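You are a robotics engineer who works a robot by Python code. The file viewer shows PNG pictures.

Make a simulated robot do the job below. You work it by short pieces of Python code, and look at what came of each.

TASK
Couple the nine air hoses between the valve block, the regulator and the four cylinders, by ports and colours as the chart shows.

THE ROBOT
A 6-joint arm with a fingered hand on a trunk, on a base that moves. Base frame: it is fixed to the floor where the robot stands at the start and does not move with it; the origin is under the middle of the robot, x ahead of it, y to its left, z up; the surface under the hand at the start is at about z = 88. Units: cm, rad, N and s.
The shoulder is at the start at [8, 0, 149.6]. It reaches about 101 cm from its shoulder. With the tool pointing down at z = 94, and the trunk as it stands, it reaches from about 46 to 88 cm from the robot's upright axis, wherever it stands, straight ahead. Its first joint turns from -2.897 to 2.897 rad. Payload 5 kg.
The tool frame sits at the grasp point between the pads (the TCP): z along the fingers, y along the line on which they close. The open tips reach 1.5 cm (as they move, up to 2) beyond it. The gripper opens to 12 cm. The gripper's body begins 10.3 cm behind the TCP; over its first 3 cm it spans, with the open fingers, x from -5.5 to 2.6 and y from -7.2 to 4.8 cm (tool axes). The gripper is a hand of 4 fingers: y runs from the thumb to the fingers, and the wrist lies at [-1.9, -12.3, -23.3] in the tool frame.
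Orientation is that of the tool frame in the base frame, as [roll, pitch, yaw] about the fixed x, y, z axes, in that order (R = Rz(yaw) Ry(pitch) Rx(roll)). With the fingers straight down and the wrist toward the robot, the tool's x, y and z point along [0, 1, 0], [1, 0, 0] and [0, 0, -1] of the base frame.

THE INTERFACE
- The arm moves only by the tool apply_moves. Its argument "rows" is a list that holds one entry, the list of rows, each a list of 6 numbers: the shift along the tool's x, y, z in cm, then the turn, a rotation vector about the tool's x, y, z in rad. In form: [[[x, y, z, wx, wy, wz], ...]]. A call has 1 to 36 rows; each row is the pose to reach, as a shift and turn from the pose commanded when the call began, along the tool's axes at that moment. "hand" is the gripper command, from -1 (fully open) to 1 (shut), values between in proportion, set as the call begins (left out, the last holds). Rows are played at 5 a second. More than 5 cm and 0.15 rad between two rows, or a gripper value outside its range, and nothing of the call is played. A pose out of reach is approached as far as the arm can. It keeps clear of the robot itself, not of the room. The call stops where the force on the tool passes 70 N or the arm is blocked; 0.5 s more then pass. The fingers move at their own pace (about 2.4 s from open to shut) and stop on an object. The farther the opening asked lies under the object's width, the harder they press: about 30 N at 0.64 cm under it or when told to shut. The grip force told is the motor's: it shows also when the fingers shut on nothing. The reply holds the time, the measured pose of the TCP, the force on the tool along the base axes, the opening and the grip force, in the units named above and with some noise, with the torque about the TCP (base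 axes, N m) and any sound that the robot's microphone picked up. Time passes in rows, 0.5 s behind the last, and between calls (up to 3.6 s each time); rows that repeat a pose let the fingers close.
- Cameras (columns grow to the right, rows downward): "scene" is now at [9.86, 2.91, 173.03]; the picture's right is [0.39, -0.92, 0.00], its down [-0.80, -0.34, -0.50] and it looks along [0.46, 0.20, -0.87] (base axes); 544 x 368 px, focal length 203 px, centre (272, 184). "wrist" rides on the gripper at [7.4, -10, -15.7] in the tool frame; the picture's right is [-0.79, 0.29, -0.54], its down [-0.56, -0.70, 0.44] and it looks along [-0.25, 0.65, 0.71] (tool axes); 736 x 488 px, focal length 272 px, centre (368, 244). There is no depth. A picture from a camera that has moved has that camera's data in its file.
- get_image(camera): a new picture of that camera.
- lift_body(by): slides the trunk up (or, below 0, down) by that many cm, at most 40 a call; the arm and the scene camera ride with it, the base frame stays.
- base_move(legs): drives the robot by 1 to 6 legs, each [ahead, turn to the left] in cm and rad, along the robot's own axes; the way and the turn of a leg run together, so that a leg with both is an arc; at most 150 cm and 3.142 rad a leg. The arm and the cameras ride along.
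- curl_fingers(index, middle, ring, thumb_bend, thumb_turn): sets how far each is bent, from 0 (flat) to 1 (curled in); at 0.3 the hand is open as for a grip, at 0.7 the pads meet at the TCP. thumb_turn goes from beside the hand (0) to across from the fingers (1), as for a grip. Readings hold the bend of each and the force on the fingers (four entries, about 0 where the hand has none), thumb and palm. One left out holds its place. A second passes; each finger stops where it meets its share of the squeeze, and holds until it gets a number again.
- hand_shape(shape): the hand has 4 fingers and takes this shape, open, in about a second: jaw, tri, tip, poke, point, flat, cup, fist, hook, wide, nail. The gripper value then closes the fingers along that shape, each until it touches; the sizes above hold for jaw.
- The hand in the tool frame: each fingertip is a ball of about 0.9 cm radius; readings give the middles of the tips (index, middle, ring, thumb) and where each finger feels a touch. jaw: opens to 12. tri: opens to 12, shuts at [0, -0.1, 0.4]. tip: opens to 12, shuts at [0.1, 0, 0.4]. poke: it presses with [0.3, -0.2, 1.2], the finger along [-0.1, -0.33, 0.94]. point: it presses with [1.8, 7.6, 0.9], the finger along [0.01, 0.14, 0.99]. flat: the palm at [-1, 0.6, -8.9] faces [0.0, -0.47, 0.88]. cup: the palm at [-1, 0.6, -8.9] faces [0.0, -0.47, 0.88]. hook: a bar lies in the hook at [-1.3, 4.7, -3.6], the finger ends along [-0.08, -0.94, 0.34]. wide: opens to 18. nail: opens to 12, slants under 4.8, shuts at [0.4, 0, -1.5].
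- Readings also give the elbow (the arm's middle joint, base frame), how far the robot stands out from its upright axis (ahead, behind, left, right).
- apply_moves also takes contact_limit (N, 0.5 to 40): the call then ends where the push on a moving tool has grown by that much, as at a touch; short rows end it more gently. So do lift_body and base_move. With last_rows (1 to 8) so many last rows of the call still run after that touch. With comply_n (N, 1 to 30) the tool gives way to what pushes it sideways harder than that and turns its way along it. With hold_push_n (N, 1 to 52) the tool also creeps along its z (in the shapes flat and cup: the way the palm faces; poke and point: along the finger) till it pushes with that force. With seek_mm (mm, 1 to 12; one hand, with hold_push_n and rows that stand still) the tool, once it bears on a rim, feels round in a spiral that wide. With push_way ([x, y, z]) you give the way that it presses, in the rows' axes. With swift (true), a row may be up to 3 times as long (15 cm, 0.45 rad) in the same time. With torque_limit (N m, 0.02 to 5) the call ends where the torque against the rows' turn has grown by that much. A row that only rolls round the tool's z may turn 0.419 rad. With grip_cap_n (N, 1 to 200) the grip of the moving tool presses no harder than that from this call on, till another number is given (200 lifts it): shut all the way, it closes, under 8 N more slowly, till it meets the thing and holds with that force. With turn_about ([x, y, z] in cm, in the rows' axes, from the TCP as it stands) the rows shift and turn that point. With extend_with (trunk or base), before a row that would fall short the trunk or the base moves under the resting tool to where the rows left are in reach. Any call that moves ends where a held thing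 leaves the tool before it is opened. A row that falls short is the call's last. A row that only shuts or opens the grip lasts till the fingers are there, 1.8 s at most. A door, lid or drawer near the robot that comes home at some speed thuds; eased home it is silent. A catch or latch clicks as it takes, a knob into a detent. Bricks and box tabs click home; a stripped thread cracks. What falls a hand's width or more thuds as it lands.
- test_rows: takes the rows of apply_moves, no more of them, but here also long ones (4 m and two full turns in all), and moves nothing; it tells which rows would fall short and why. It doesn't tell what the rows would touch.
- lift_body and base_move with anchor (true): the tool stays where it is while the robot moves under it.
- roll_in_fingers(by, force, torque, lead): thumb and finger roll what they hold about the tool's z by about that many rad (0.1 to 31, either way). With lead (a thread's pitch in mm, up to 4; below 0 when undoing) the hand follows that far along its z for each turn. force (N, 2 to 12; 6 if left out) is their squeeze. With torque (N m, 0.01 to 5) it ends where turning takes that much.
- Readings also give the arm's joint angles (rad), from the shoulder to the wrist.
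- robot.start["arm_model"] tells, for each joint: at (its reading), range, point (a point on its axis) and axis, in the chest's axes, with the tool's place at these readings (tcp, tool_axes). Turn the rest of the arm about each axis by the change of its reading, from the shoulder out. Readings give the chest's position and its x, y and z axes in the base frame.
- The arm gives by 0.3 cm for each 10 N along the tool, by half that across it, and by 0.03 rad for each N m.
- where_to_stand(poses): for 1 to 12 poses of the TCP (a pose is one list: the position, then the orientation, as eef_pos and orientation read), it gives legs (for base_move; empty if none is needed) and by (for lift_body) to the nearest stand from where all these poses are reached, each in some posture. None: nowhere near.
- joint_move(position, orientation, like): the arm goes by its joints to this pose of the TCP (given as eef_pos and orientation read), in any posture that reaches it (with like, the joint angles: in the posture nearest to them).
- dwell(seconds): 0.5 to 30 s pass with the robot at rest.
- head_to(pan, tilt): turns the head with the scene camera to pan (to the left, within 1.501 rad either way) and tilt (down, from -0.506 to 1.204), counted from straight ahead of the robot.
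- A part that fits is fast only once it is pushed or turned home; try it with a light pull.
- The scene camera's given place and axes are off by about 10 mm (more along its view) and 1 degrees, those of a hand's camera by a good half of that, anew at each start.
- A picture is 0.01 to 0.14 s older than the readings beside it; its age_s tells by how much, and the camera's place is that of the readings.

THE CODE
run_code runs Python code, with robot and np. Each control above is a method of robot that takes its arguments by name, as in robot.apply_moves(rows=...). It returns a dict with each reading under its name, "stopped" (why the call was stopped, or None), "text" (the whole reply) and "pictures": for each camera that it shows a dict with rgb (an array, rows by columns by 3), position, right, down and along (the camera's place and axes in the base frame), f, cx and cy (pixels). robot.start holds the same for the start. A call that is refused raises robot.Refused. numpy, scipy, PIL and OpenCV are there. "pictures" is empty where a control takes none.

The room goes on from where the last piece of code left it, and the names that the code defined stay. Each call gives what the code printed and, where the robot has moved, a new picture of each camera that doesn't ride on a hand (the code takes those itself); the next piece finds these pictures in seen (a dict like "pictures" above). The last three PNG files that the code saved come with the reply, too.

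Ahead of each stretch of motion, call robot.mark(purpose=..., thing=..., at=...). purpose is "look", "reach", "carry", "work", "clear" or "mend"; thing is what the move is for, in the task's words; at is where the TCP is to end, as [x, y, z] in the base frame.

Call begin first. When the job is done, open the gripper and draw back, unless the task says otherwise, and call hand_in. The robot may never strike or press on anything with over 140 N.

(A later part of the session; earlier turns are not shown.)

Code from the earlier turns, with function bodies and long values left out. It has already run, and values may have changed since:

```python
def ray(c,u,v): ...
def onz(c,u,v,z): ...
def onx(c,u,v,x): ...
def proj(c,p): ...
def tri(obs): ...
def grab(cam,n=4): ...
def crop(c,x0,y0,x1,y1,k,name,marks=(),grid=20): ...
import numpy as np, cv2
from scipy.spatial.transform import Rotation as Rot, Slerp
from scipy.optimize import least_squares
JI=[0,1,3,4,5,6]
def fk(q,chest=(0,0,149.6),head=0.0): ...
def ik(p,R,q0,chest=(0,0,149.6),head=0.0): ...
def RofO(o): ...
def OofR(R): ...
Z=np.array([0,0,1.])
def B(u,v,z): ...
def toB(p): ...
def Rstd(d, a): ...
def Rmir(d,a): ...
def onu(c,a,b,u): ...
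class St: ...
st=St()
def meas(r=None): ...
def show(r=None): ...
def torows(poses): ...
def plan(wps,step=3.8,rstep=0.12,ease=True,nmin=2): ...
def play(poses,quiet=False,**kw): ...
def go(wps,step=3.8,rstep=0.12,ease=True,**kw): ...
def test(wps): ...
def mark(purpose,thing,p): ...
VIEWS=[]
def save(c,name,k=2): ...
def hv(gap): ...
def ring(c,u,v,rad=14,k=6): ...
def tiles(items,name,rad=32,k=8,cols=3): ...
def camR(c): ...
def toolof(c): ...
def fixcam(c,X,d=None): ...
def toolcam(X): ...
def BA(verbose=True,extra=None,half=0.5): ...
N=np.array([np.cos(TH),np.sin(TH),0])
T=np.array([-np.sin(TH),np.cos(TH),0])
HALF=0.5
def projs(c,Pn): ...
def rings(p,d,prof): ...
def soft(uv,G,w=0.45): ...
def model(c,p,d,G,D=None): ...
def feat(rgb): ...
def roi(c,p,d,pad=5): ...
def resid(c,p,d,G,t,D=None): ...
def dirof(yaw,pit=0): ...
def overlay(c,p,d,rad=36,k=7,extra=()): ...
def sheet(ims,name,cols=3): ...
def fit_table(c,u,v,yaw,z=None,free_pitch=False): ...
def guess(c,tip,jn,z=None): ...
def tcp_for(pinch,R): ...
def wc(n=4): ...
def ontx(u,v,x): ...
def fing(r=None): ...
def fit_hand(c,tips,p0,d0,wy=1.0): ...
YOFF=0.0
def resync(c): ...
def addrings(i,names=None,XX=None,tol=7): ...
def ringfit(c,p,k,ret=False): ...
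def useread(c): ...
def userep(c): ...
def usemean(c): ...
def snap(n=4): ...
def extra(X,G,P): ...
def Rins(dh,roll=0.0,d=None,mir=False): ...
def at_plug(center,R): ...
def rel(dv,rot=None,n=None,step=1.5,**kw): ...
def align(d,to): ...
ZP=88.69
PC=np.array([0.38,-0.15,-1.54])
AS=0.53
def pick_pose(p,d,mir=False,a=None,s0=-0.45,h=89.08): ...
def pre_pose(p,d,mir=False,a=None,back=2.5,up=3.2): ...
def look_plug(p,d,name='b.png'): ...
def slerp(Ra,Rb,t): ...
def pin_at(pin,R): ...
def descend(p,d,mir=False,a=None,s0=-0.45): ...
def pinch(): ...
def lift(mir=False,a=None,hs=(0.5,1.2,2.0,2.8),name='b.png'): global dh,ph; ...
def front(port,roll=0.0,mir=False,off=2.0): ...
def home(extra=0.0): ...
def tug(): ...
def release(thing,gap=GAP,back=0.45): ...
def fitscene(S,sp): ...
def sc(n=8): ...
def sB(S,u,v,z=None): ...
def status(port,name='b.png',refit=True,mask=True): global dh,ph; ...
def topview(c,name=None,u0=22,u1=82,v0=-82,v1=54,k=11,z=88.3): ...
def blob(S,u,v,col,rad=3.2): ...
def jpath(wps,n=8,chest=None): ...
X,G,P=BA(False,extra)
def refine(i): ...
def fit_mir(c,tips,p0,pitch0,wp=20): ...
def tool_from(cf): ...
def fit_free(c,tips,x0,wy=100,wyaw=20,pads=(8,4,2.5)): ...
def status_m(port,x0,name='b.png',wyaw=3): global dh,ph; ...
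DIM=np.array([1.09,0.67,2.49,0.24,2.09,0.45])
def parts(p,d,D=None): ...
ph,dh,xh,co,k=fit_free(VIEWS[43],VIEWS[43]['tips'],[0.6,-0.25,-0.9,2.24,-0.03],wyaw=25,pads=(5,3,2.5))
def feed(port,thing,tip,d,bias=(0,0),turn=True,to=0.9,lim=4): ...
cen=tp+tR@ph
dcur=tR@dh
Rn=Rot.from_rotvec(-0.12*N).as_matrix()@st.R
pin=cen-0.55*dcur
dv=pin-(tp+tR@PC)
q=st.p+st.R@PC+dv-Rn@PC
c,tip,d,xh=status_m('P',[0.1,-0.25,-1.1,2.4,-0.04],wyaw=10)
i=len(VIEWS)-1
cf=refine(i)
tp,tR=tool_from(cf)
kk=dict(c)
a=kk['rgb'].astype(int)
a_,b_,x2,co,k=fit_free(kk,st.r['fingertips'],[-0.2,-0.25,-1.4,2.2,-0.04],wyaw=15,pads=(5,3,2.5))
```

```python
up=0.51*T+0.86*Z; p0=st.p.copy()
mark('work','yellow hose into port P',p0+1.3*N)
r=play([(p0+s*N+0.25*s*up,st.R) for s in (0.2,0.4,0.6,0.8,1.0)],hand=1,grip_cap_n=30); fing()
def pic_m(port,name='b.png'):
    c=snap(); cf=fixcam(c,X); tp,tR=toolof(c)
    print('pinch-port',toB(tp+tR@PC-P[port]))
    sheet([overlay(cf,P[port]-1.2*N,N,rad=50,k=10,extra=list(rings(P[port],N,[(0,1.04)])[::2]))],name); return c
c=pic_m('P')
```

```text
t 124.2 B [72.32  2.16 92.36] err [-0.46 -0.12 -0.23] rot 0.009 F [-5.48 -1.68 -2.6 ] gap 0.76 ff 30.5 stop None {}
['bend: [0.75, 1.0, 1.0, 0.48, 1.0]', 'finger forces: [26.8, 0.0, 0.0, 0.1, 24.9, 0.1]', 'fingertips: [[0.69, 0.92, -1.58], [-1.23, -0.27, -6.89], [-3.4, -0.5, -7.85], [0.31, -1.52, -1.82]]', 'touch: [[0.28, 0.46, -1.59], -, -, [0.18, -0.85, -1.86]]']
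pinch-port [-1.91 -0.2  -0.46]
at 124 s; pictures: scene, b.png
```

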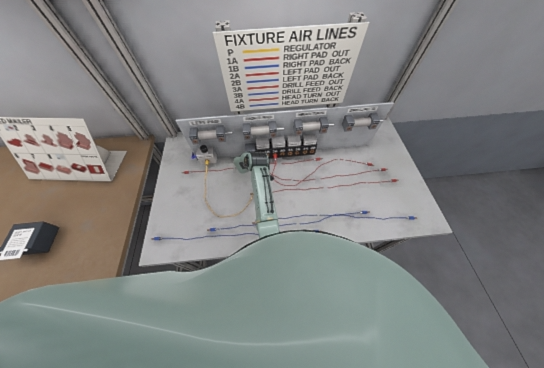

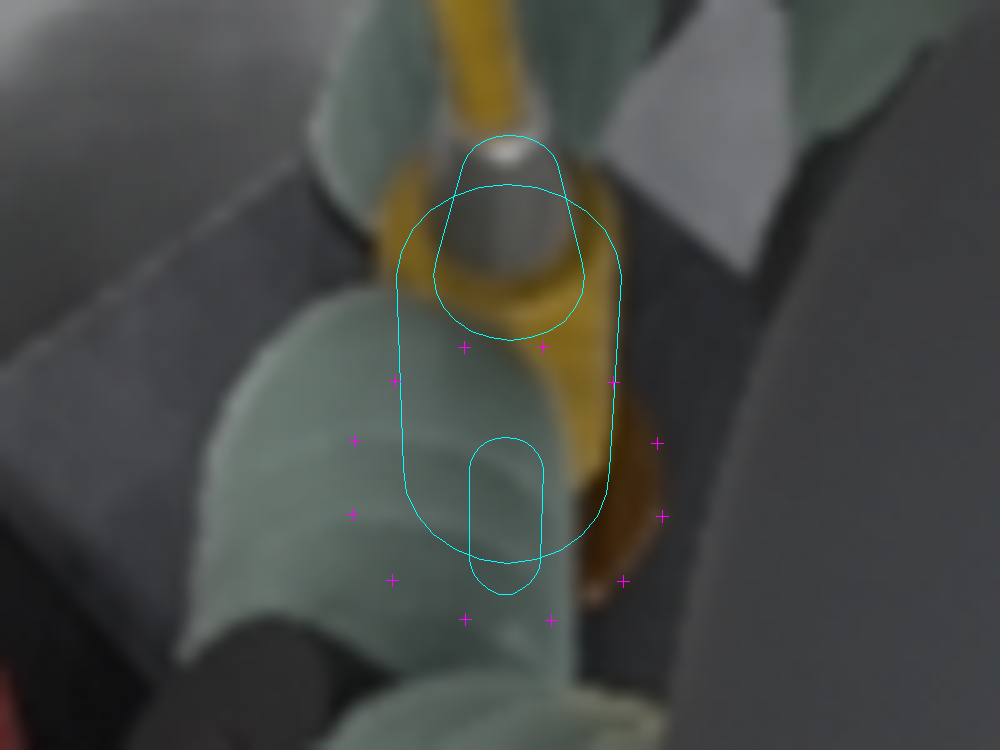

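```python
p0=st.p.copy()
r=play([(p0+s*N-0.08*s*up,st.R) for s in (0.25,0.5,0.75,1.0,1.2,1.35)]); fing()
if r.get('heard'): tug()
c=pic_m('P')
```

```text
t 125.6 B [73.3   2.17 92.35] err [-0.82 -0.05 -0.15] rot 0.010 F [-17.42  -2.9   -0.6 ] gap 0.95 ff 30.2 stop None {'heard': 'snap'}
['bend: [0.76, 1.0, 1.0, 0.48, 1.0]', 'finger forces: [28.6, 0.1, 0.0, 0.0, 29.0, 0.0]', 'fingertips: [[0.61, 0.91, -1.64], [-1.23, -0.27, -6.89], [-3.4, -0.5, -7.85], [0.32, -1.57, -1.92]]', 'touch: [[0.4, 0.38, -1.8], -, -, [0.32, -0.8, -1.92]]', 'heard: snap']
t 126.8 B [72.59  1.68 92.08] err [ 0.19 -0.54 -0.42] rot 0.011 F [ 2.   -6.56 -5.8 ] gap 0.08 ff 29.6 stop None {}
pinch-port [-1.71 -0.55 -0.71]
at 127 s; pictures: scene, b.png
```

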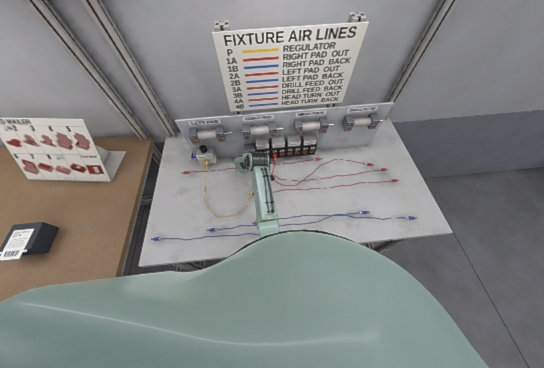

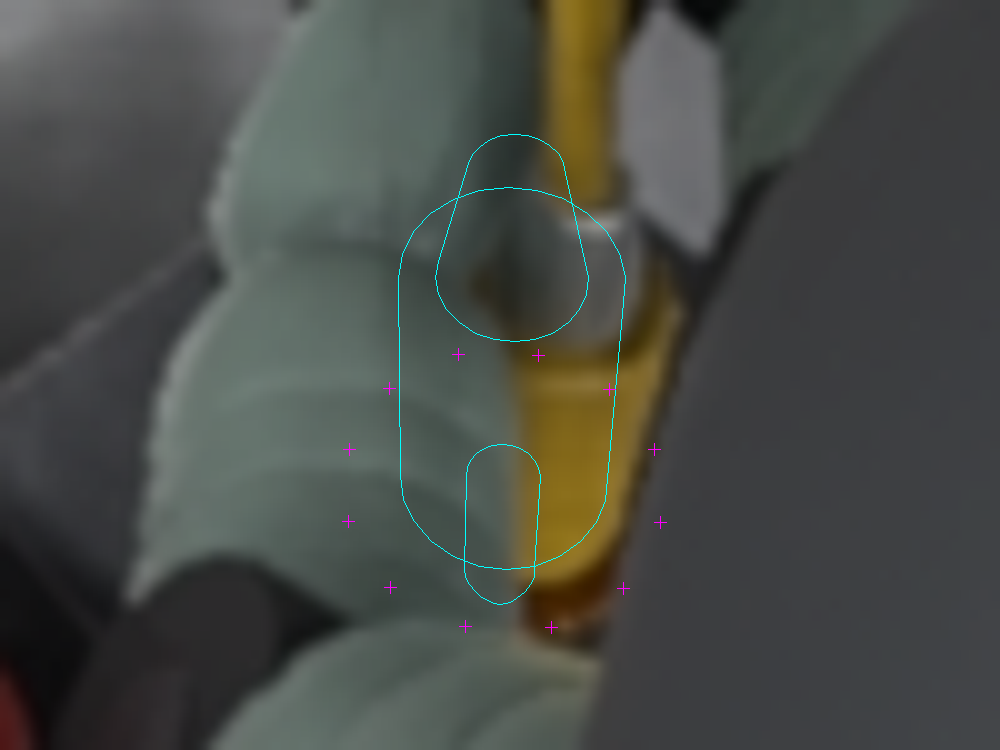

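```python
mark('clear','yellow hose at port P',st.p)
r=play([(st.p+0.15*N,st.R)]*5,hand=hv(2.3)); fing()
c=pic_m('P'); save(c,'a.png')
```

```text
t 127.9 B [72.58  2.29 92.45] err [ 0.03  0.07 -0.05] rot 0.008 F [0.64 0.33 0.4 ] gap 2.52 ff 0.1 stop None {}
['bend: [0.72, 0.93, 0.95, 0.48, 1.0]', 'finger forces: [0.0, 0.0, 0.1, 0.1, 0.0, 0.0]', 'fingertips: [[0.36, 2.09, -1.52], [-1.03, -0.34, -5.56], [-3.3, -0.74, -6.67], [0.27, -2.22, -1.58]]']
pinch-port [-1.7  -0.07 -0.37]
at 128 s; pictures: scene, b.png, a.png
```

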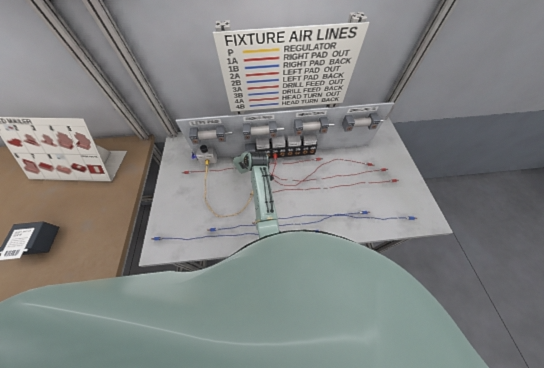

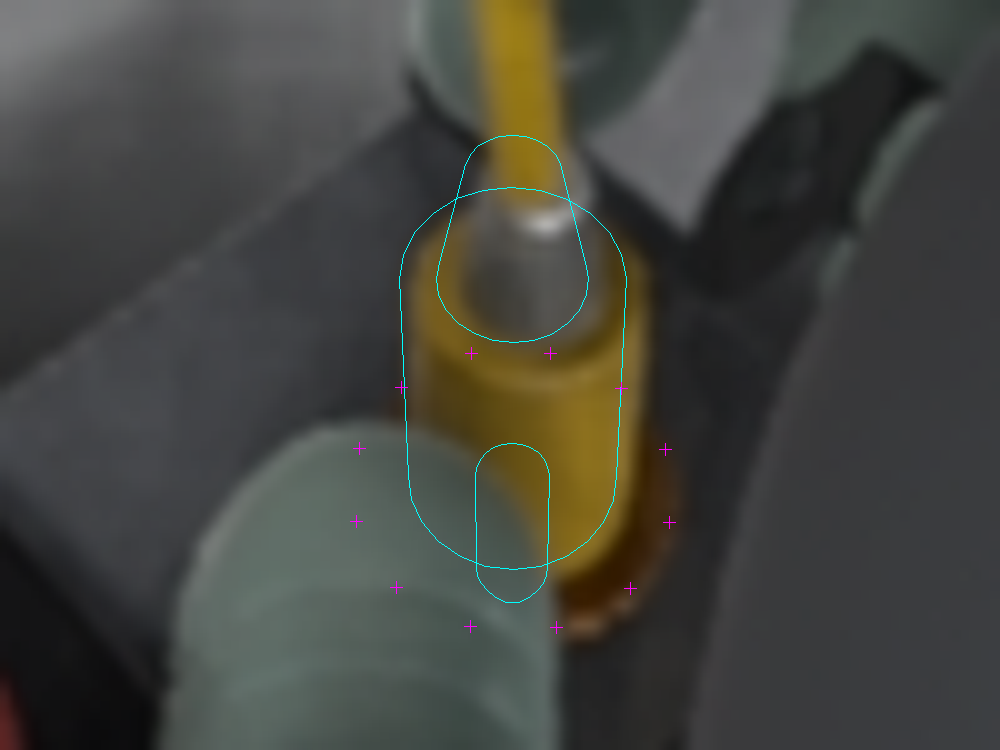

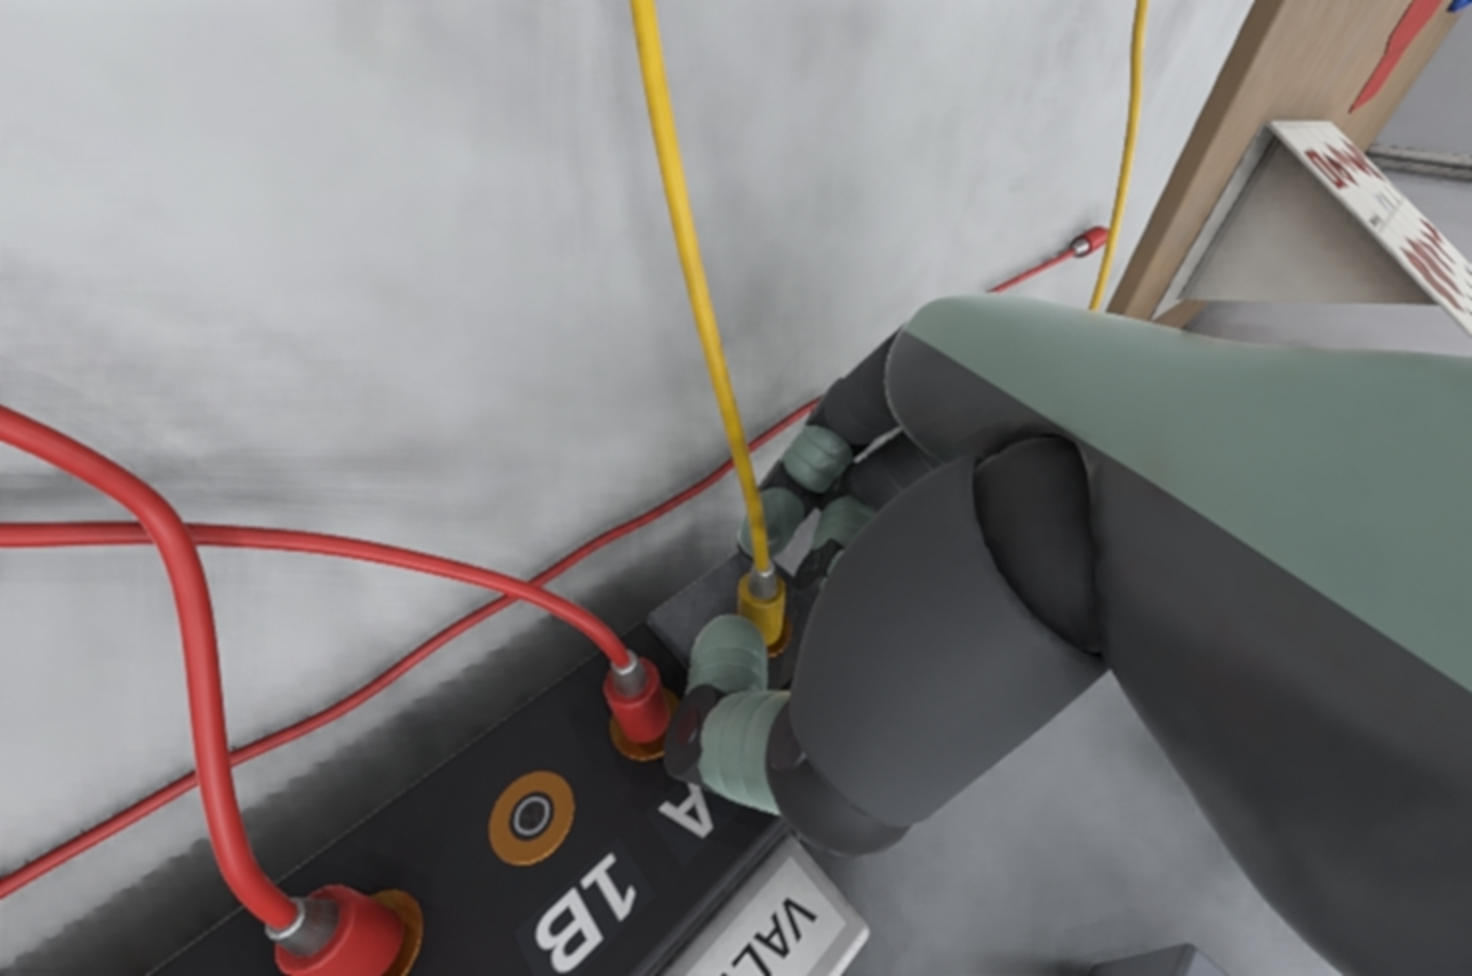

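```python
st.p,st.R=meas(); q=st.p+0.55*up+0.25*N
mark('work','yellow hose at port P',q)
r=play([(q,st.R)]*6,hand=1,grip_cap_n=22); fing()
r=play([(q-s*N,st.R) for s in (0.3,0.6,0.8)]); fing()
c=pic_m('P')
```

```text
t 129.6 B [72.54  2.69 92.93] err [-0.29  0.12  0.01] rot 0.001 F [-1.58  0.86  1.3 ] gap 0.74 ff 22.1 stop None {}
['bend: [0.75, 0.97, 0.99, 0.48, 1.0]', 'finger forces: [19.1, 0.0, 0.1, 0.1, 19.9, 0.0]', 'fingertips: [[0.41, 1.09, -1.47], [-1.04, -0.54, -6.21], [-3.32, -0.84, -7.24], [0.24, -1.75, -1.69]]', 'touch: [[0.13, 0.44, -1.03], -, -, [0.11, -1.05, -1.08]]']
t 130.5 B [72.44  2.52 93.02] err [ 0.4  -0.05  0.1 ] rot 0.004 F [9.07 0.74 1.  ] gap 0.46 ff 22.0 stop None {}
['bend: [0.75, 1.0, 1.0, 0.48, 1.0]', 'finger forces: [16.1, 0.1, 0.1, 0.0, 15.9, 0.0]', 'fingertips: [[0.86, 1.02, -1.42], [-1.14, -0.3, -6.91], [-3.35, -0.51, -7.83], [0.25, -1.62, -1.57]]', 'touch: [[0.62, 0.42, -1.24], -, -, [0.16, -0.92, -1.1]]']
pinch-port [-1.85  0.16  0.27]
at 130 s; pictures: scene, b.png
```

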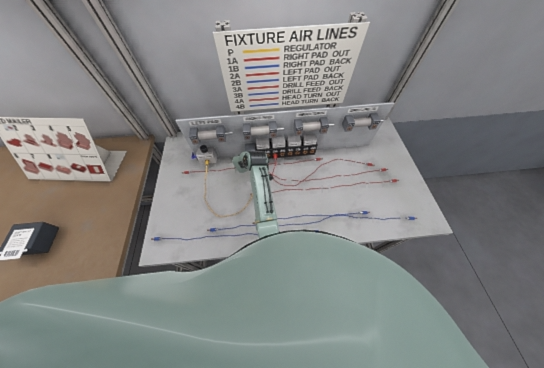

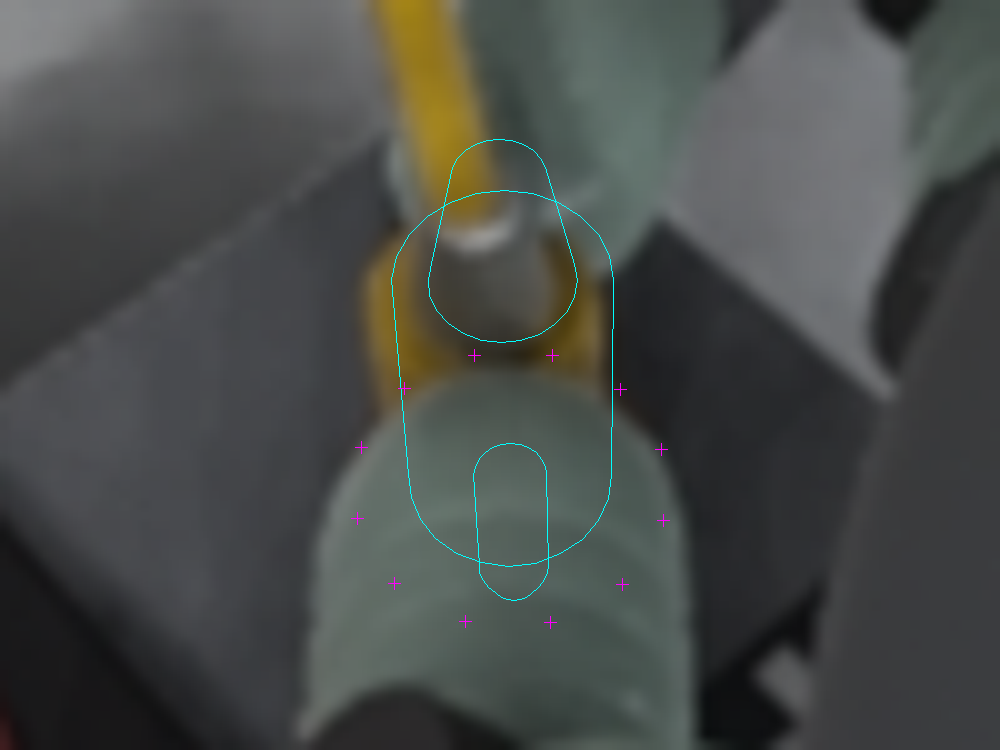

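```python
release('yellow hose at port P')
AMIR=0.68; RHO=0.085
def pick_pose(p,d,mir=False,a=None,s0=-0.45,h=89.08):
    R=(Rot.from_rotvec(d*RHO).as_matrix()@Rmir(d,a or AMIR) if mir else Rstd(d,AS if a is None else a)); pin=p+s0*d; pin[2]=h
    return pin-R@PC,R
S=sc(); topview(S,'c.png'); b=blob(S,65.3,-57,'r'); print(b, blob(S,61.4,-62.5,'r'), blob(S,54.8,-65.3,'r'))
# cap and panel sizes from close views
cf=refine(31)
for nm,uv,u in [('RPo cap top L',(243,-3),72.96),('LPb cap bottom L',(53,76),72.98),('LPb cap bottom R',(116,74),72.98)]: print(nm,toB(onu(cf,uv[0]+HALF,uv[1]+HALF,u)))
cf=refine(4)
for nm,uv,u in [('LPo top L',(327,53),73),('LPo top R',(362,59),73),('LPo bot L',(328,117),73),('LPo bot R',(359,123),73),('LPb top L',(466,83),73),('LPb top R',(510,91),73)]: print(nm,toB(onu(cf,uv[0]+HALF,uv[1]+HALF,u)))
cf=refine(31); print('panel foot',toB(onz(cf,100,214,88.03)),toB(onz(cf,400,124,88.03)))
p2=B(*b); d2=dirof(-1.93)
for dz in (0,-8,-12,-16):
    ch=np.array(st.r['chest position'])+dz*Z
    print(dz,[ (lambda q,e:(q[JI].round(2).tolist(),round(e,1)))(*ik(*pick_pose(p,d,True),[0,.5,0,1,.3,-.8,-1],ch)) for p,d in ((p2,d2),(B(61.4,-62.5,ZP),dirof(-1.55)),(B(54.8,-65.3,ZP),dirof(-1.57)))])
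```

```text
gap 2.78
[ 65.02 -56.83  88.69] [ 61.25 -62.65  88.69] [ 54.46 -65.21  88.69]
dpose [ 0.02  0.03 -0.02] [-0.0, -0.0014, -0.0001]
RPo cap top L [ 72.96   4.11 110.84]
LPb cap bottom L [ 72.98  15.49 105.67]
LPb cap bottom R [ 72.98  12.59 105.7 ]
dpose [-0.   -0.    0.03] [0.0007, 0.0006, -0.0001]
LPo top L [ 73.    26.65 110.6 ]
LPo top R [ 73.    23.74 110.73]
LPo bot L [ 73.    26.58 105.6 ]
LPo bot R [ 73.    23.55 105.8 ]
LPb top L [ 73.    15.68 110.73]
LPb top R [ 73.    12.58 110.86]
dpose [ 0.02  0.03 -0.02] [-0.0, -0.0014, -0.0001]
panel foot [78.21 14.98 88.03] [ 77.39 -49.62  88.03]
0 [([0.14, 0.86, 0.21, -1.16, -0.33, 0.5], np.float64(0.2)), ([0.35, 0.86, 0.21, 1.01, -0.21, -1.99], np.float64(0.2)), ([0.46, 0.68, 0.58, 0.69, -0.4, -1.69], np.float64(0.0))]
-8 [([0.14, 0.65, 0.88, -0.52, -0.66, -0.22], np.float64(0.0)), ([0.35, 0.66, 0.87, 0.32, -0.6, -1.26], np.float64(0.0)), ([0.46, 0.59, 1.0, 0.41, -0.68, -1.37], np.float64(0.0))]
-12 [([0.14, 0.64, 1.02, -0.45, -0.78, -0.31], np.float64(0.0)), ([0.35, 0.64, 1.01, 0.28, -0.72, -1.2], np.float64(0.0)), ([0.46, 0.58, 1.12, 0.36, -0.79, -1.3], np.float64(0.0))]
-16 [([0.14, 0.64, 1.13, -0.41, -0.88, -0.37], np.float64(0.0)), ([0.35, 0.65, 1.12, 0.25, -0.83, -1.16], np.float64(0.0)), ([0.46, 0.59, 1.22, 0.32, -0.9, -1.25], np.float64(0.0))]
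at 132 s; pictures: scene, c.png
```

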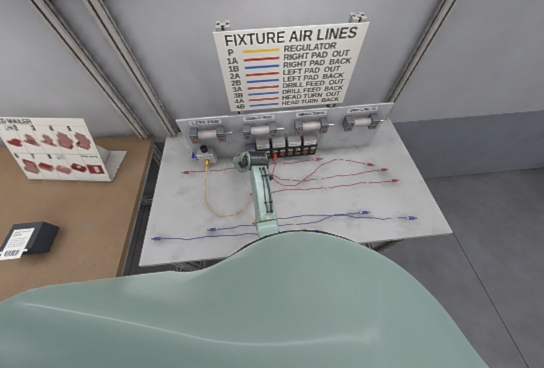

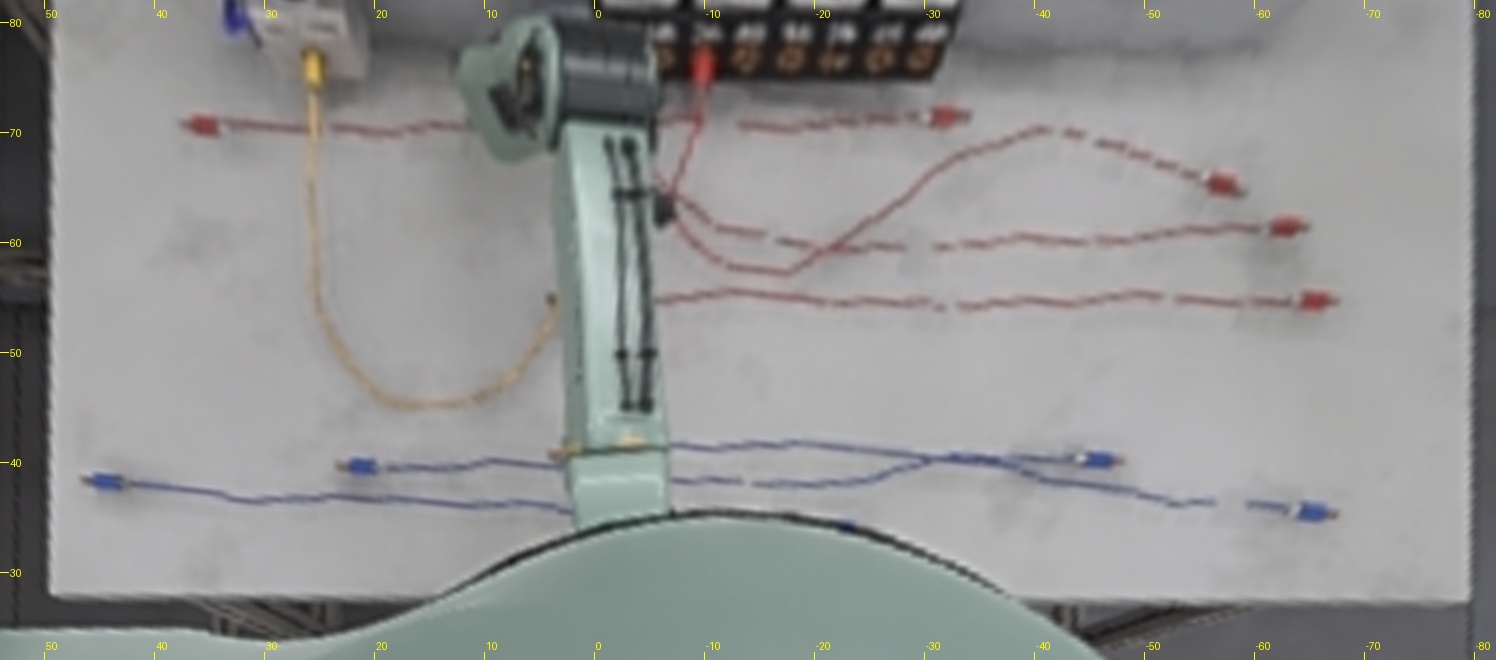

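```python
pre=pre_pose(p2,d2,True,back=1.0,up=3.2); R0=st.R; pin0=st.p+st.R@PC
mark('reach','free end of the 2A hose',pick_pose(p2,d2,True)[0])
mid=pin_at(B(57,-40,108),slerp(R0,pre[1],0.85))
wps=[pin_at(pin0-2.5*N+2.5*Z+1.2*T,R0),pin_at(B(60,-10,104),slerp(R0,pre[1],0.35)),mid]
jpath(wps,5); r=go(wps,step=4.2,rstep=0.13)
r=robot.lift_body(by=-10); st.r=r; st.p,st.R=meas(); show(); print(r['chest position'],r['trunk travel left (down, up)'])
c,p2,d2=look_plug(p2,d2); save(c,'a.png')
```

```text
0 [-0.58  0.25  1.52  0.27 -1.08 -2.09] 0.0 elbow [ 21.  -3. 111.] wrist [ 55.  -0. 114.] cam [ 54.  -5. 103.]
3 [-0.61  0.1   1.83  0.12 -1.13 -1.78] 0.0 elbow [ 15.  -3. 109.] wrist [ 48.   1. 118.] cam [ 47.  -3. 107.]
6 [-0.5  -0.    2.03  0.01 -1.12 -1.51] 0.0 elbow [ 11.  -4. 109.] wrist [ 43.  -4. 120.] cam [ 42.  -6. 109.]
9 [-0.37 -0.02  2.09 -0.09 -1.1  -1.25] 0.0 elbow [ 10.  -4. 109.] wrist [ 41.  -8. 122.] cam [ 41.  -9. 110.]
12 [-0.21  0.03  2.08 -0.17 -1.12 -1.02] 0.0 elbow [ 12.  -5. 109.] wrist [ 42. -14. 123.] cam [ 42. -13. 111.]
15 [-0.04  0.16  1.96 -0.24 -1.13 -0.81] 0.0 elbow [ 16.  -8. 110.] wrist [ 44. -22. 124.] cam [ 45. -21. 113.]
17 [ 0.02  0.22  1.89 -0.26 -1.13 -0.73] 0.0 elbow [ 18. -10. 111.] wrist [ 45. -25. 125.] cam [ 47. -24. 113.]
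t 135.5 B [ 57.07 -41.42 107.07] err [-0.03 -0.05 -0.12] rot 0.005 F [ 0.57 -0.42  0.5 ] gap 2.53 ff 0.0 stop None {}
t 137.3 B [ 57.18 -41.42  97.07] err [0. 0. 0.] rot 0.000 F [ 0.64 -0.92 -0.2 ] gap 2.53 ff 0.0 stop None {}
[0.01, -0.05, 139.75] [-67.5, 16.5]
plug [ 65.3  -56.58  -1.89  -0.  ] cost 3.7 moved [0.28 0.25 0.  ]
at 137 s; pictures: scene, b.png, a.png
```

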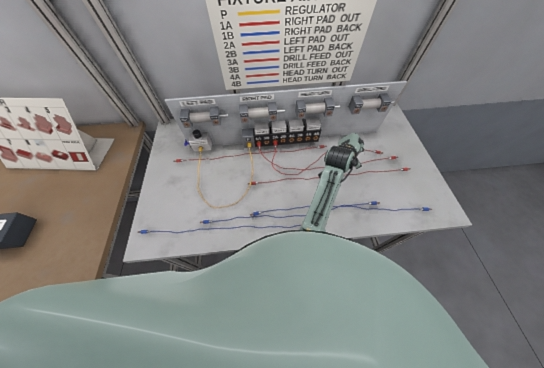

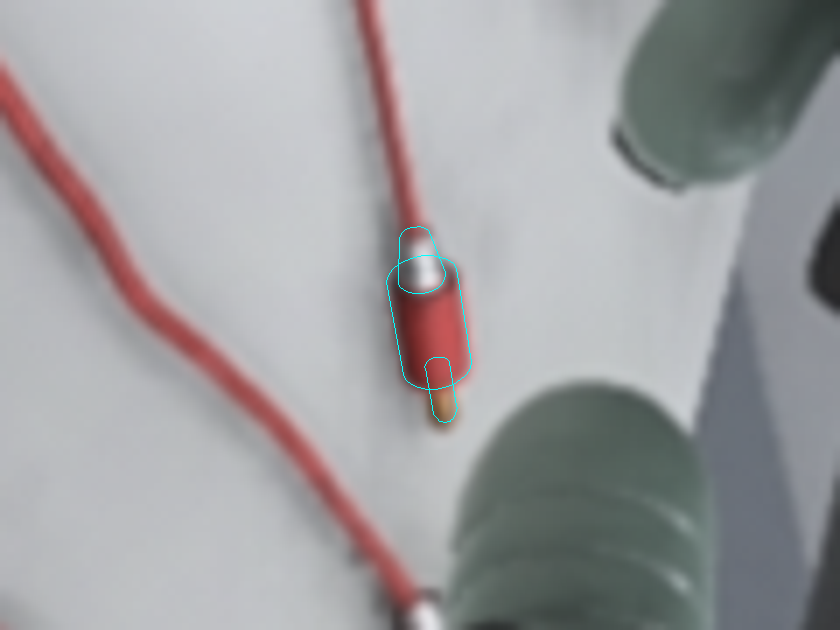

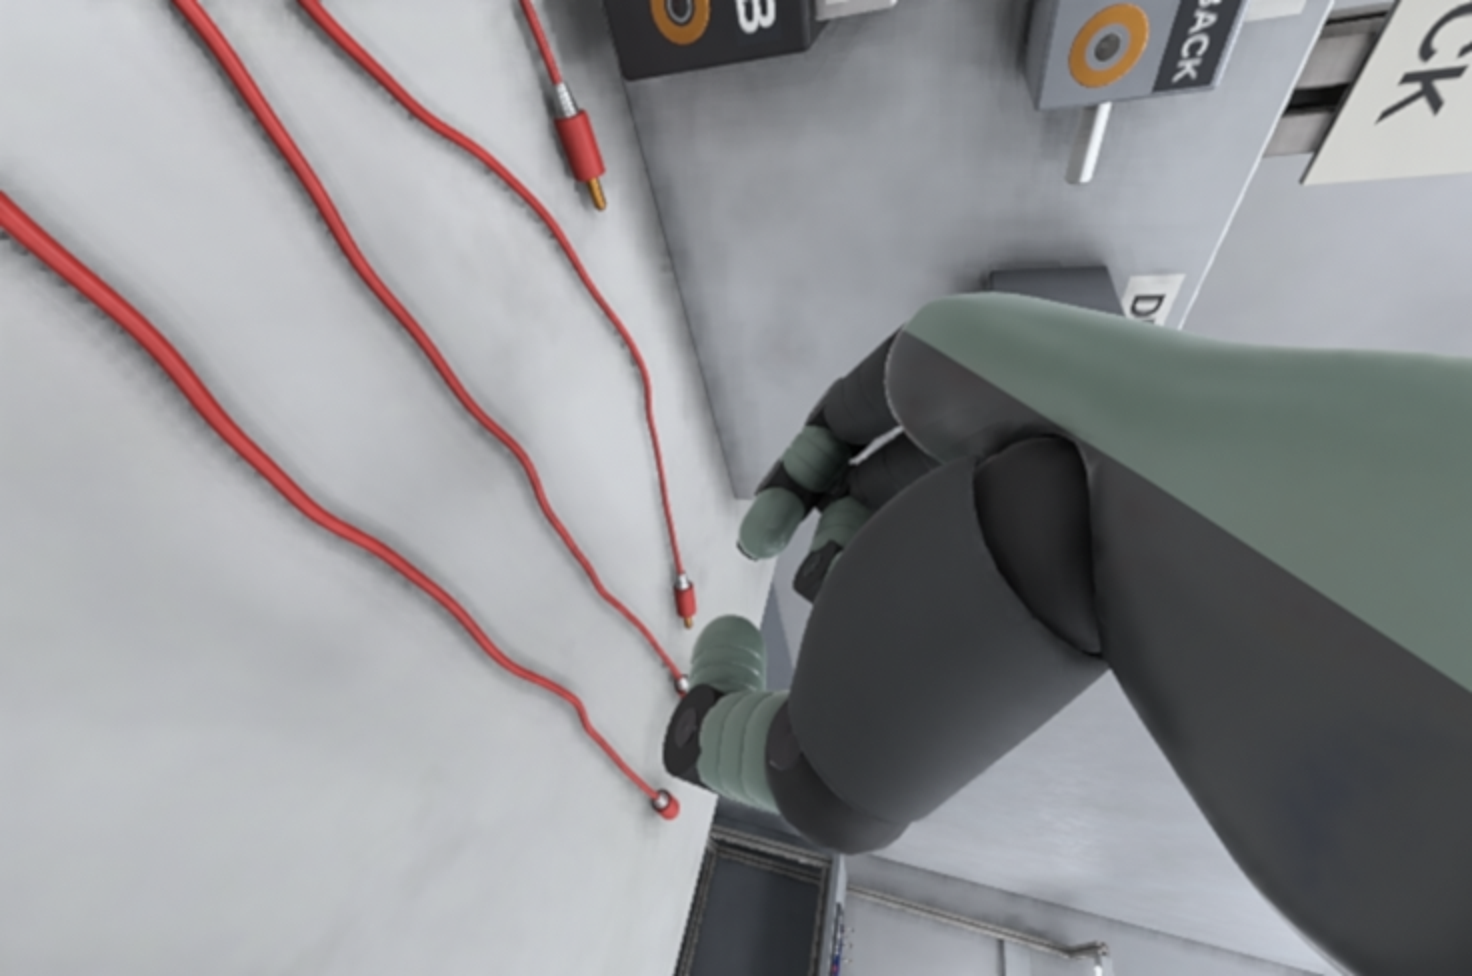

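```python
pre=pre_pose(p2,d2,True,back=1.0,up=2.6)
r=go([(pre[0]-2*N+1.5*Z+3*T,pre[1]),pre],step=3.2)
c,p2,d2=look_plug(p2,d2); save(c,'a.png')
```

```text
t 139.3 B [ 65.43 -56.37  90.64] err [-0.14  0.11 -0.1 ] rot 0.004 F [ 0.01  0.22 -0.7 ] gap 2.53 ff 0.0 stop None {}
plug [ 65.14 -56.36  -1.9   -0.  ] cost 9.8 moved [-0.16  0.22  0.  ]
at 139 s; pictures: scene, b.png, a.png
```

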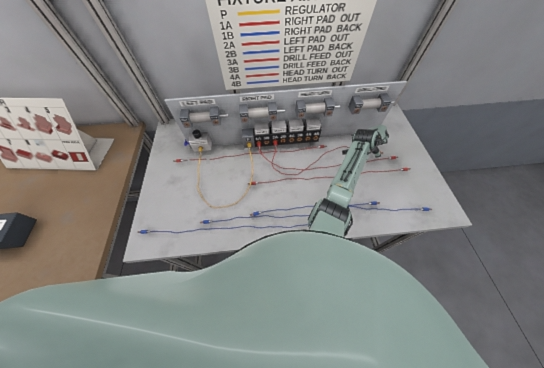

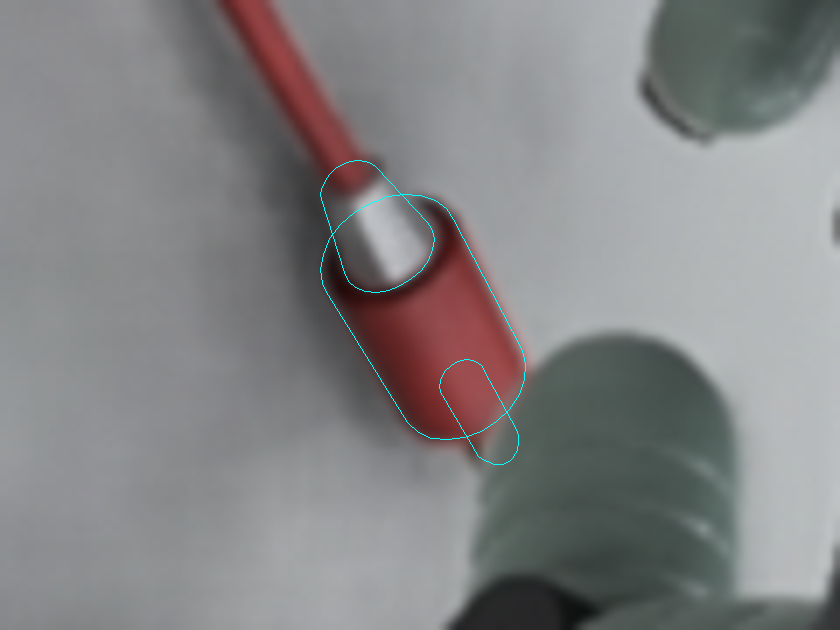

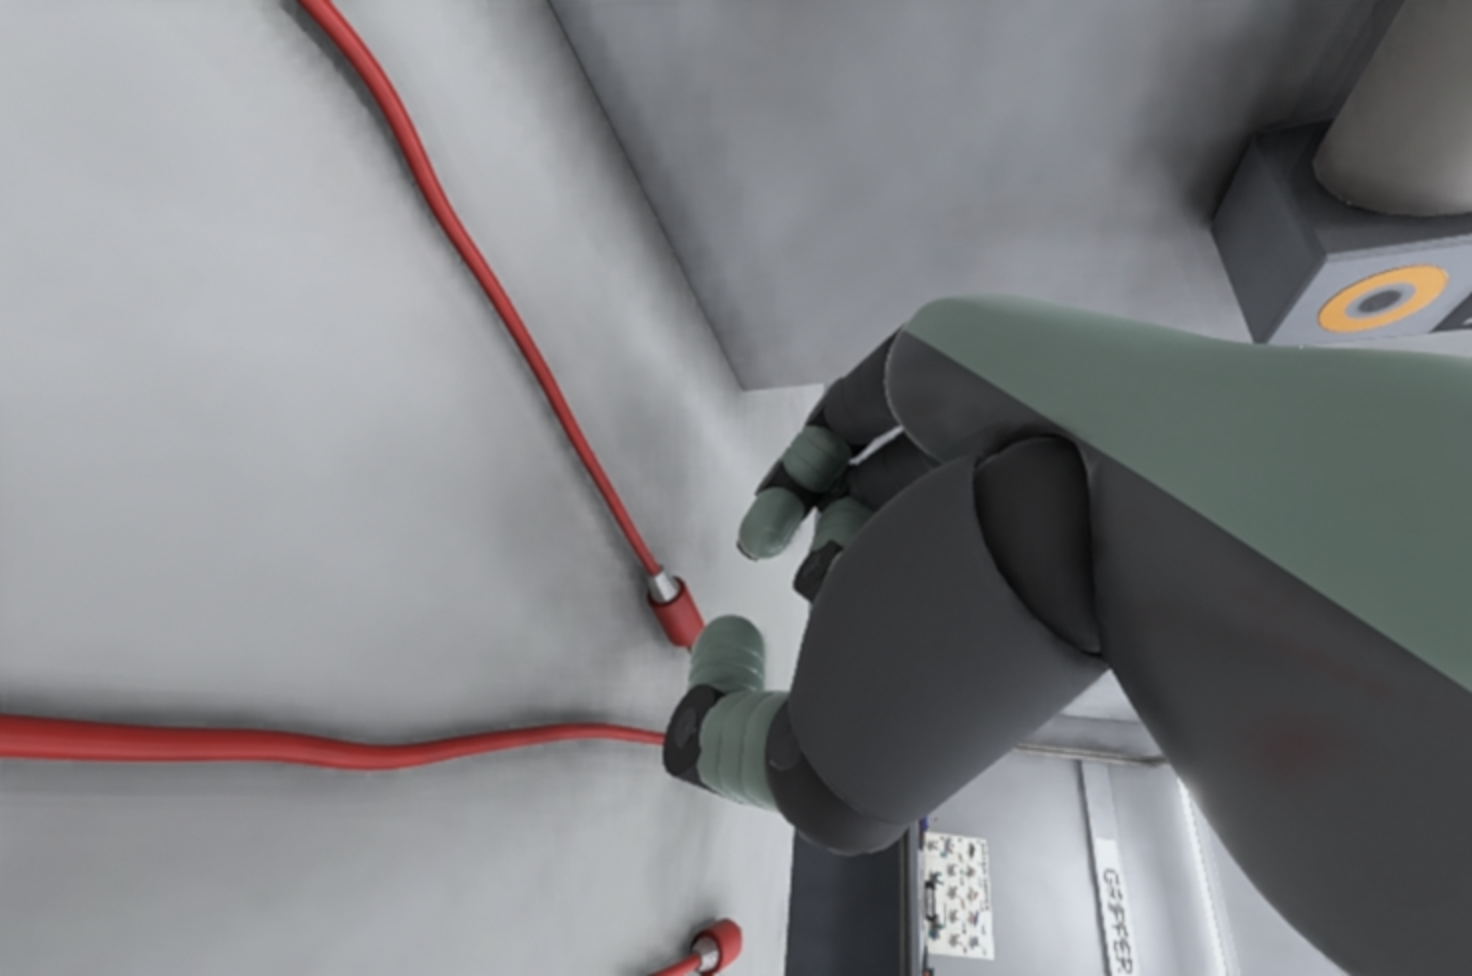

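```python
p2=B(65.22,-56.5,ZP)
def pinch(push=3):
    dn=[float(x) for x in st.R.T@(-Z)]
    r=play([(st.p,st.R)]*4,hand=1,grip_cap_n=5,hold_push_n=push,push_way=dn); fing(); pm,Rm=meas()
    print('tips z',[round(float((pm+Rm@np.array(r['fingertips'][i]))[2]),2) for i in (0,3)]); return r
def offs(tips=None):
    t=np.array(st.r['fingertips'] if tips is None else tips); v=ph-(t[0]+t[3])/2; dn=np.cross(dh,[0,1,0]); dn*=np.sign(dn[2])/np.linalg.norm(dn); print('plug ahead of pads %.2f below %.2f'%(v@dh,v@dn))
def lift_m(hs=(0.5,1.2,2.0,2.6),name='b.png',side=np.zeros(3)):
    global ph,dh
    r=play([(st.p+h*Z+side*h*h,st.R) for h in hs],hand=1,grip_cap_n=14); fing()
    d0=np.array([-np.cos(AMIR),0,np.sin(AMIR)]); dn=st.R.T@(-Z)
    c=snap(6); ph,dh,xh,co,k=fit_free(c,r['fingertips'],np.r_[PC+0.45*d0+0.35*dn,np.pi-AMIR,-0.03],wyaw=15,pads=(6,3,2.5)); print('hand',xh,round(co,1)); offs()
    sheet([overlay(k,ph,dh,rad=40,k=12)],name); return c,xh
r=descend(p2,d2,True,s0=-0.45)
if not r['stopped'] and r['wrist_force'][2]<8:
    pinch(5)
    mark('carry','2A hose to LEFT PAD OUT',P['LPo'])
    c,xh=lift_m(side=-0.15*N)
```

```text
t 140.3 B [ 65.2  -57.38  88.2 ] err [ 0.02 -0.04  0.14] rot 0.005 F [-0.72 -0.06  1.3 ] gap 2.53 ff 0.0 stop None {}
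['bend: [0.72, 0.93, 0.95, 0.48, 1.0]', 'finger forces: [0.0, 0.0, 0.0, 0.0, 1.3, 0.1]', 'fingertips: [[0.44, 2.18, -1.38], [-1.06, -0.44, -5.59], [-3.34, -0.75, -6.62], [0.24, -2.17, -1.73]]', 'touch: [-, -, -, [0.94, -1.9, -0.78]]']
pinch vs plug: along -0.42 left 0.03 z 89.14
t 142.4 B [ 65.24 -57.4   88.16] err [0. 0. 0.] rot 0.000 F [-0.5  -0.29  3.9 ] gap 0.8 ff 4.8 stop None {}
['bend: [0.75, 0.99, 1.0, 0.48, 1.0]', 'finger forces: [6.4, 0.0, 0.0, 0.1, 6.3, 0.1]', 'fingertips: [[0.6, 1.12, -1.5], [-1.13, -0.43, -6.67], [-3.25, -0.69, -7.56], [0.29, -1.69, -1.73]]', 'touch: [[0.64, 0.35, -0.94], -, -, [0.43, -1.02, -1.21]]']
tips z [89.05, 89.17]
t 143.6 B [ 64.2  -57.18  90.29] err [-0.02  0.23 -0.47] rot 0.004 F [ 0.1  -0.85 -0.5 ] gap 0.64 ff 6.7 stop None {}
['bend: [0.74, 1.0, 1.0, 0.48, 1.0]', 'finger forces: [5.7, 0.0, 0.0, 0.0, 5.6, 0.0]', 'fingertips: [[0.5, 1.14, -1.36], [-1.07, -0.33, -6.98], [-3.33, -0.51, -7.76], [0.29, -1.69, -1.73]]', 'touch: [[0.26, 0.39, -0.98], -, -, [0.11, -1.01, -0.99]]']
hand [-0.24 -0.22 -0.3   2.72 -0.3 ] 7.8
plug ahead of pads 1.03 below 0.87
at 144 s; pictures: scene, b.png
```

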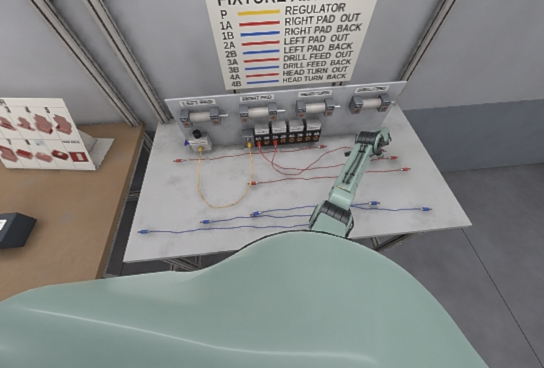

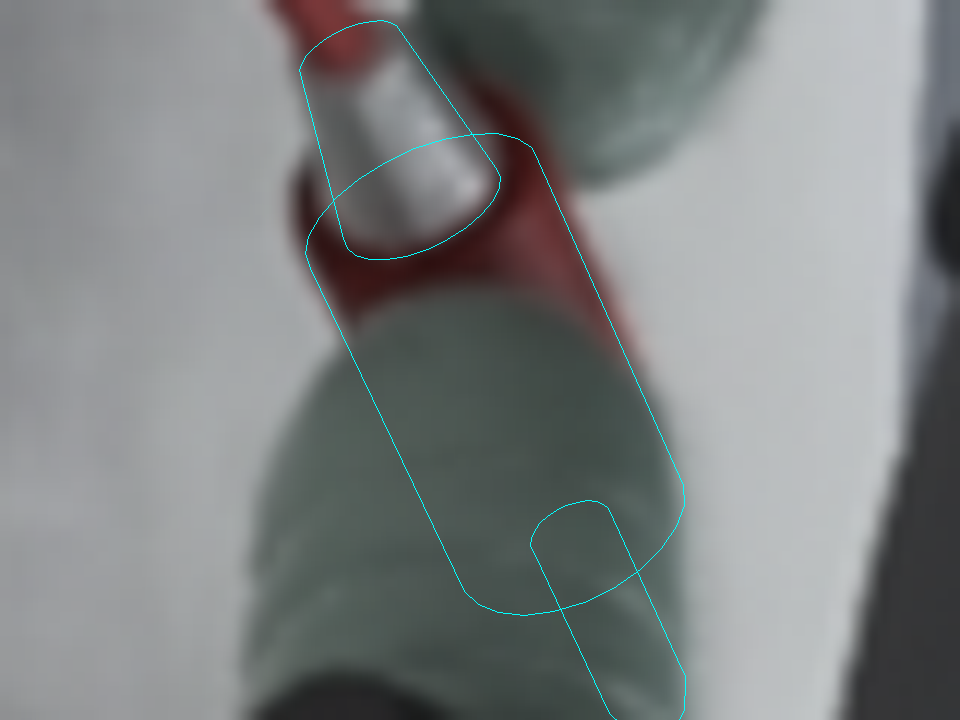

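```python
def cfeat(rgb,col):
    a=rgb.astype(float); R_,G_,B_=a[...,0],a[...,1],a[...,2]
    x={'r':(R_-G_)/(R_+G_+12),'b':(B_-R_)/(B_+R_+12),'y':(R_-B_)/(R_+B_+12)}[col]
    return x
def fit_m(c,tips,x0,col,wyaw=20,wp=0,pads=(5,3,2.5),lo=0.04,hi=0.36):
    k=dict(toolcam(X)); k['rgb']=c['rgb']; tips=np.array(tips); y0=(tips[0,1]+tips[3,1])/2+YOFF
    F=np.clip((cfeat(c['rgb'],col)-lo)/(hi-lo),0,1); a=c['rgb'].astype(float)
    th=projs(k,[tips[3],tips[3]+[0.1,-3,-1.1]]); ys,xs=np.mgrid[:488,:736]; v=th[1]-th[0]; s=np.clip(((xs-th[0,0])*v[0]+(ys-th[0,1])*v[1])/(v@v),0,1)
    near=np.hypot(xs-th[0,0]-s*v[0],ys-th[0,1]-s*v[1])<19
    occ=cv2.dilate((near&(a[...,1]>a[...,0]+2)&(a[...,1]>=a[...,2]-1)).astype(np.uint8),np.ones((4,4),np.uint8))>0
    def pd(x): return x[:3],np.array([np.cos(x[3])*np.cos(x[4]),np.sin(x[4]),np.sin(x[3])*np.cos(x[4])])
    x=np.array(x0,float)
    for pad in pads:
        p,d=pd(x); uv=projs(k,np.concatenate([parts(p,d)[0],parts(p,d)[2]])); x0_,y0_=np.floor(uv.min(0)-pad).astype(int); x1,y1=np.ceil(uv.max(0)+pad).astype(int)
        G=np.c_[xs[y0_:y1,x0_:x1].ravel(),ys[y0_:y1,x0_:x1].ravel()]; m=(soft(uv,G.astype(float),1.0)>1/(1+np.exp(pad)))&~occ[G[:,1],G[:,0]]; G=G[m]; t=F[G[:,1],G[:,0]]; G=G.astype(float)
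        def res(y):
            p,d=pd(y); b,s_,f=model(k,p,d,G); h=soft(projs(k,rings(p,d,[(-DIM[4]-0.8,.18),(-DIM[4],.18)])),G)
            return np.r_[1-(1-b)*(1-h)-t,(y[1]-y0)*150,(y[4]-x0[4])*wyaw,(y[3]-x0[3])*wp]
        sol=least_squares(res,x,x_scale=0.05,loss='soft_l1',f_scale=0.3); x=sol.x
    return (*pd(x),x,sol.cost,k)
x00=np.r_[PC+0.45*np.array([-np.cos(AMIR),0,np.sin(AMIR)])+0.35*np.array([np.sin(AMIR),0,np.cos(AMIR)]),np.pi-AMIR,-0.02]; ims=[]
for wy in (3,60):
    ph,dh,xh,co,k=fit_m(c,st.r['fingertips'],x00,'r',wy); print(xh,round(co,2),ph+dh*DIM[2]); offs(); ims.append(overlay(k,ph,dh,rad=36,k=11))
sheet(ims,'b.png')
for i in (35,36,43):
    a_,b_,x2,co,k=fit_m(VIEWS[i],VIEWS[i]['tips'],[0.6,-0.25,-0.9,2.24,-0.03],'y',3); print(i,x2,round(co,2),a_+b_*DIM[2])
```

```text
[-0.17 -0.22 -0.4   2.69 -0.25] 9.94 [-2.34 -0.83  0.65]
plug ahead of pads 0.96 below 0.78
[ 0.06 -0.22 -0.59  2.57 -0.09] 12.17 [-2.02 -0.46  0.75]
plug ahead of pads 0.79 below 0.62
35 [ 0.22 -0.26 -0.69  2.35 -0.22] 7.63 [-1.49 -0.8   1.04]
36 [ 0.52 -0.26 -0.9   2.29 -0.09] 6.28 [-1.11 -0.47  0.97]
43 [ 0.68 -0.25 -0.85  2.22 -0.04] 6.55 [-0.82 -0.36  1.13]
at 144 s; pictures: b.png
```

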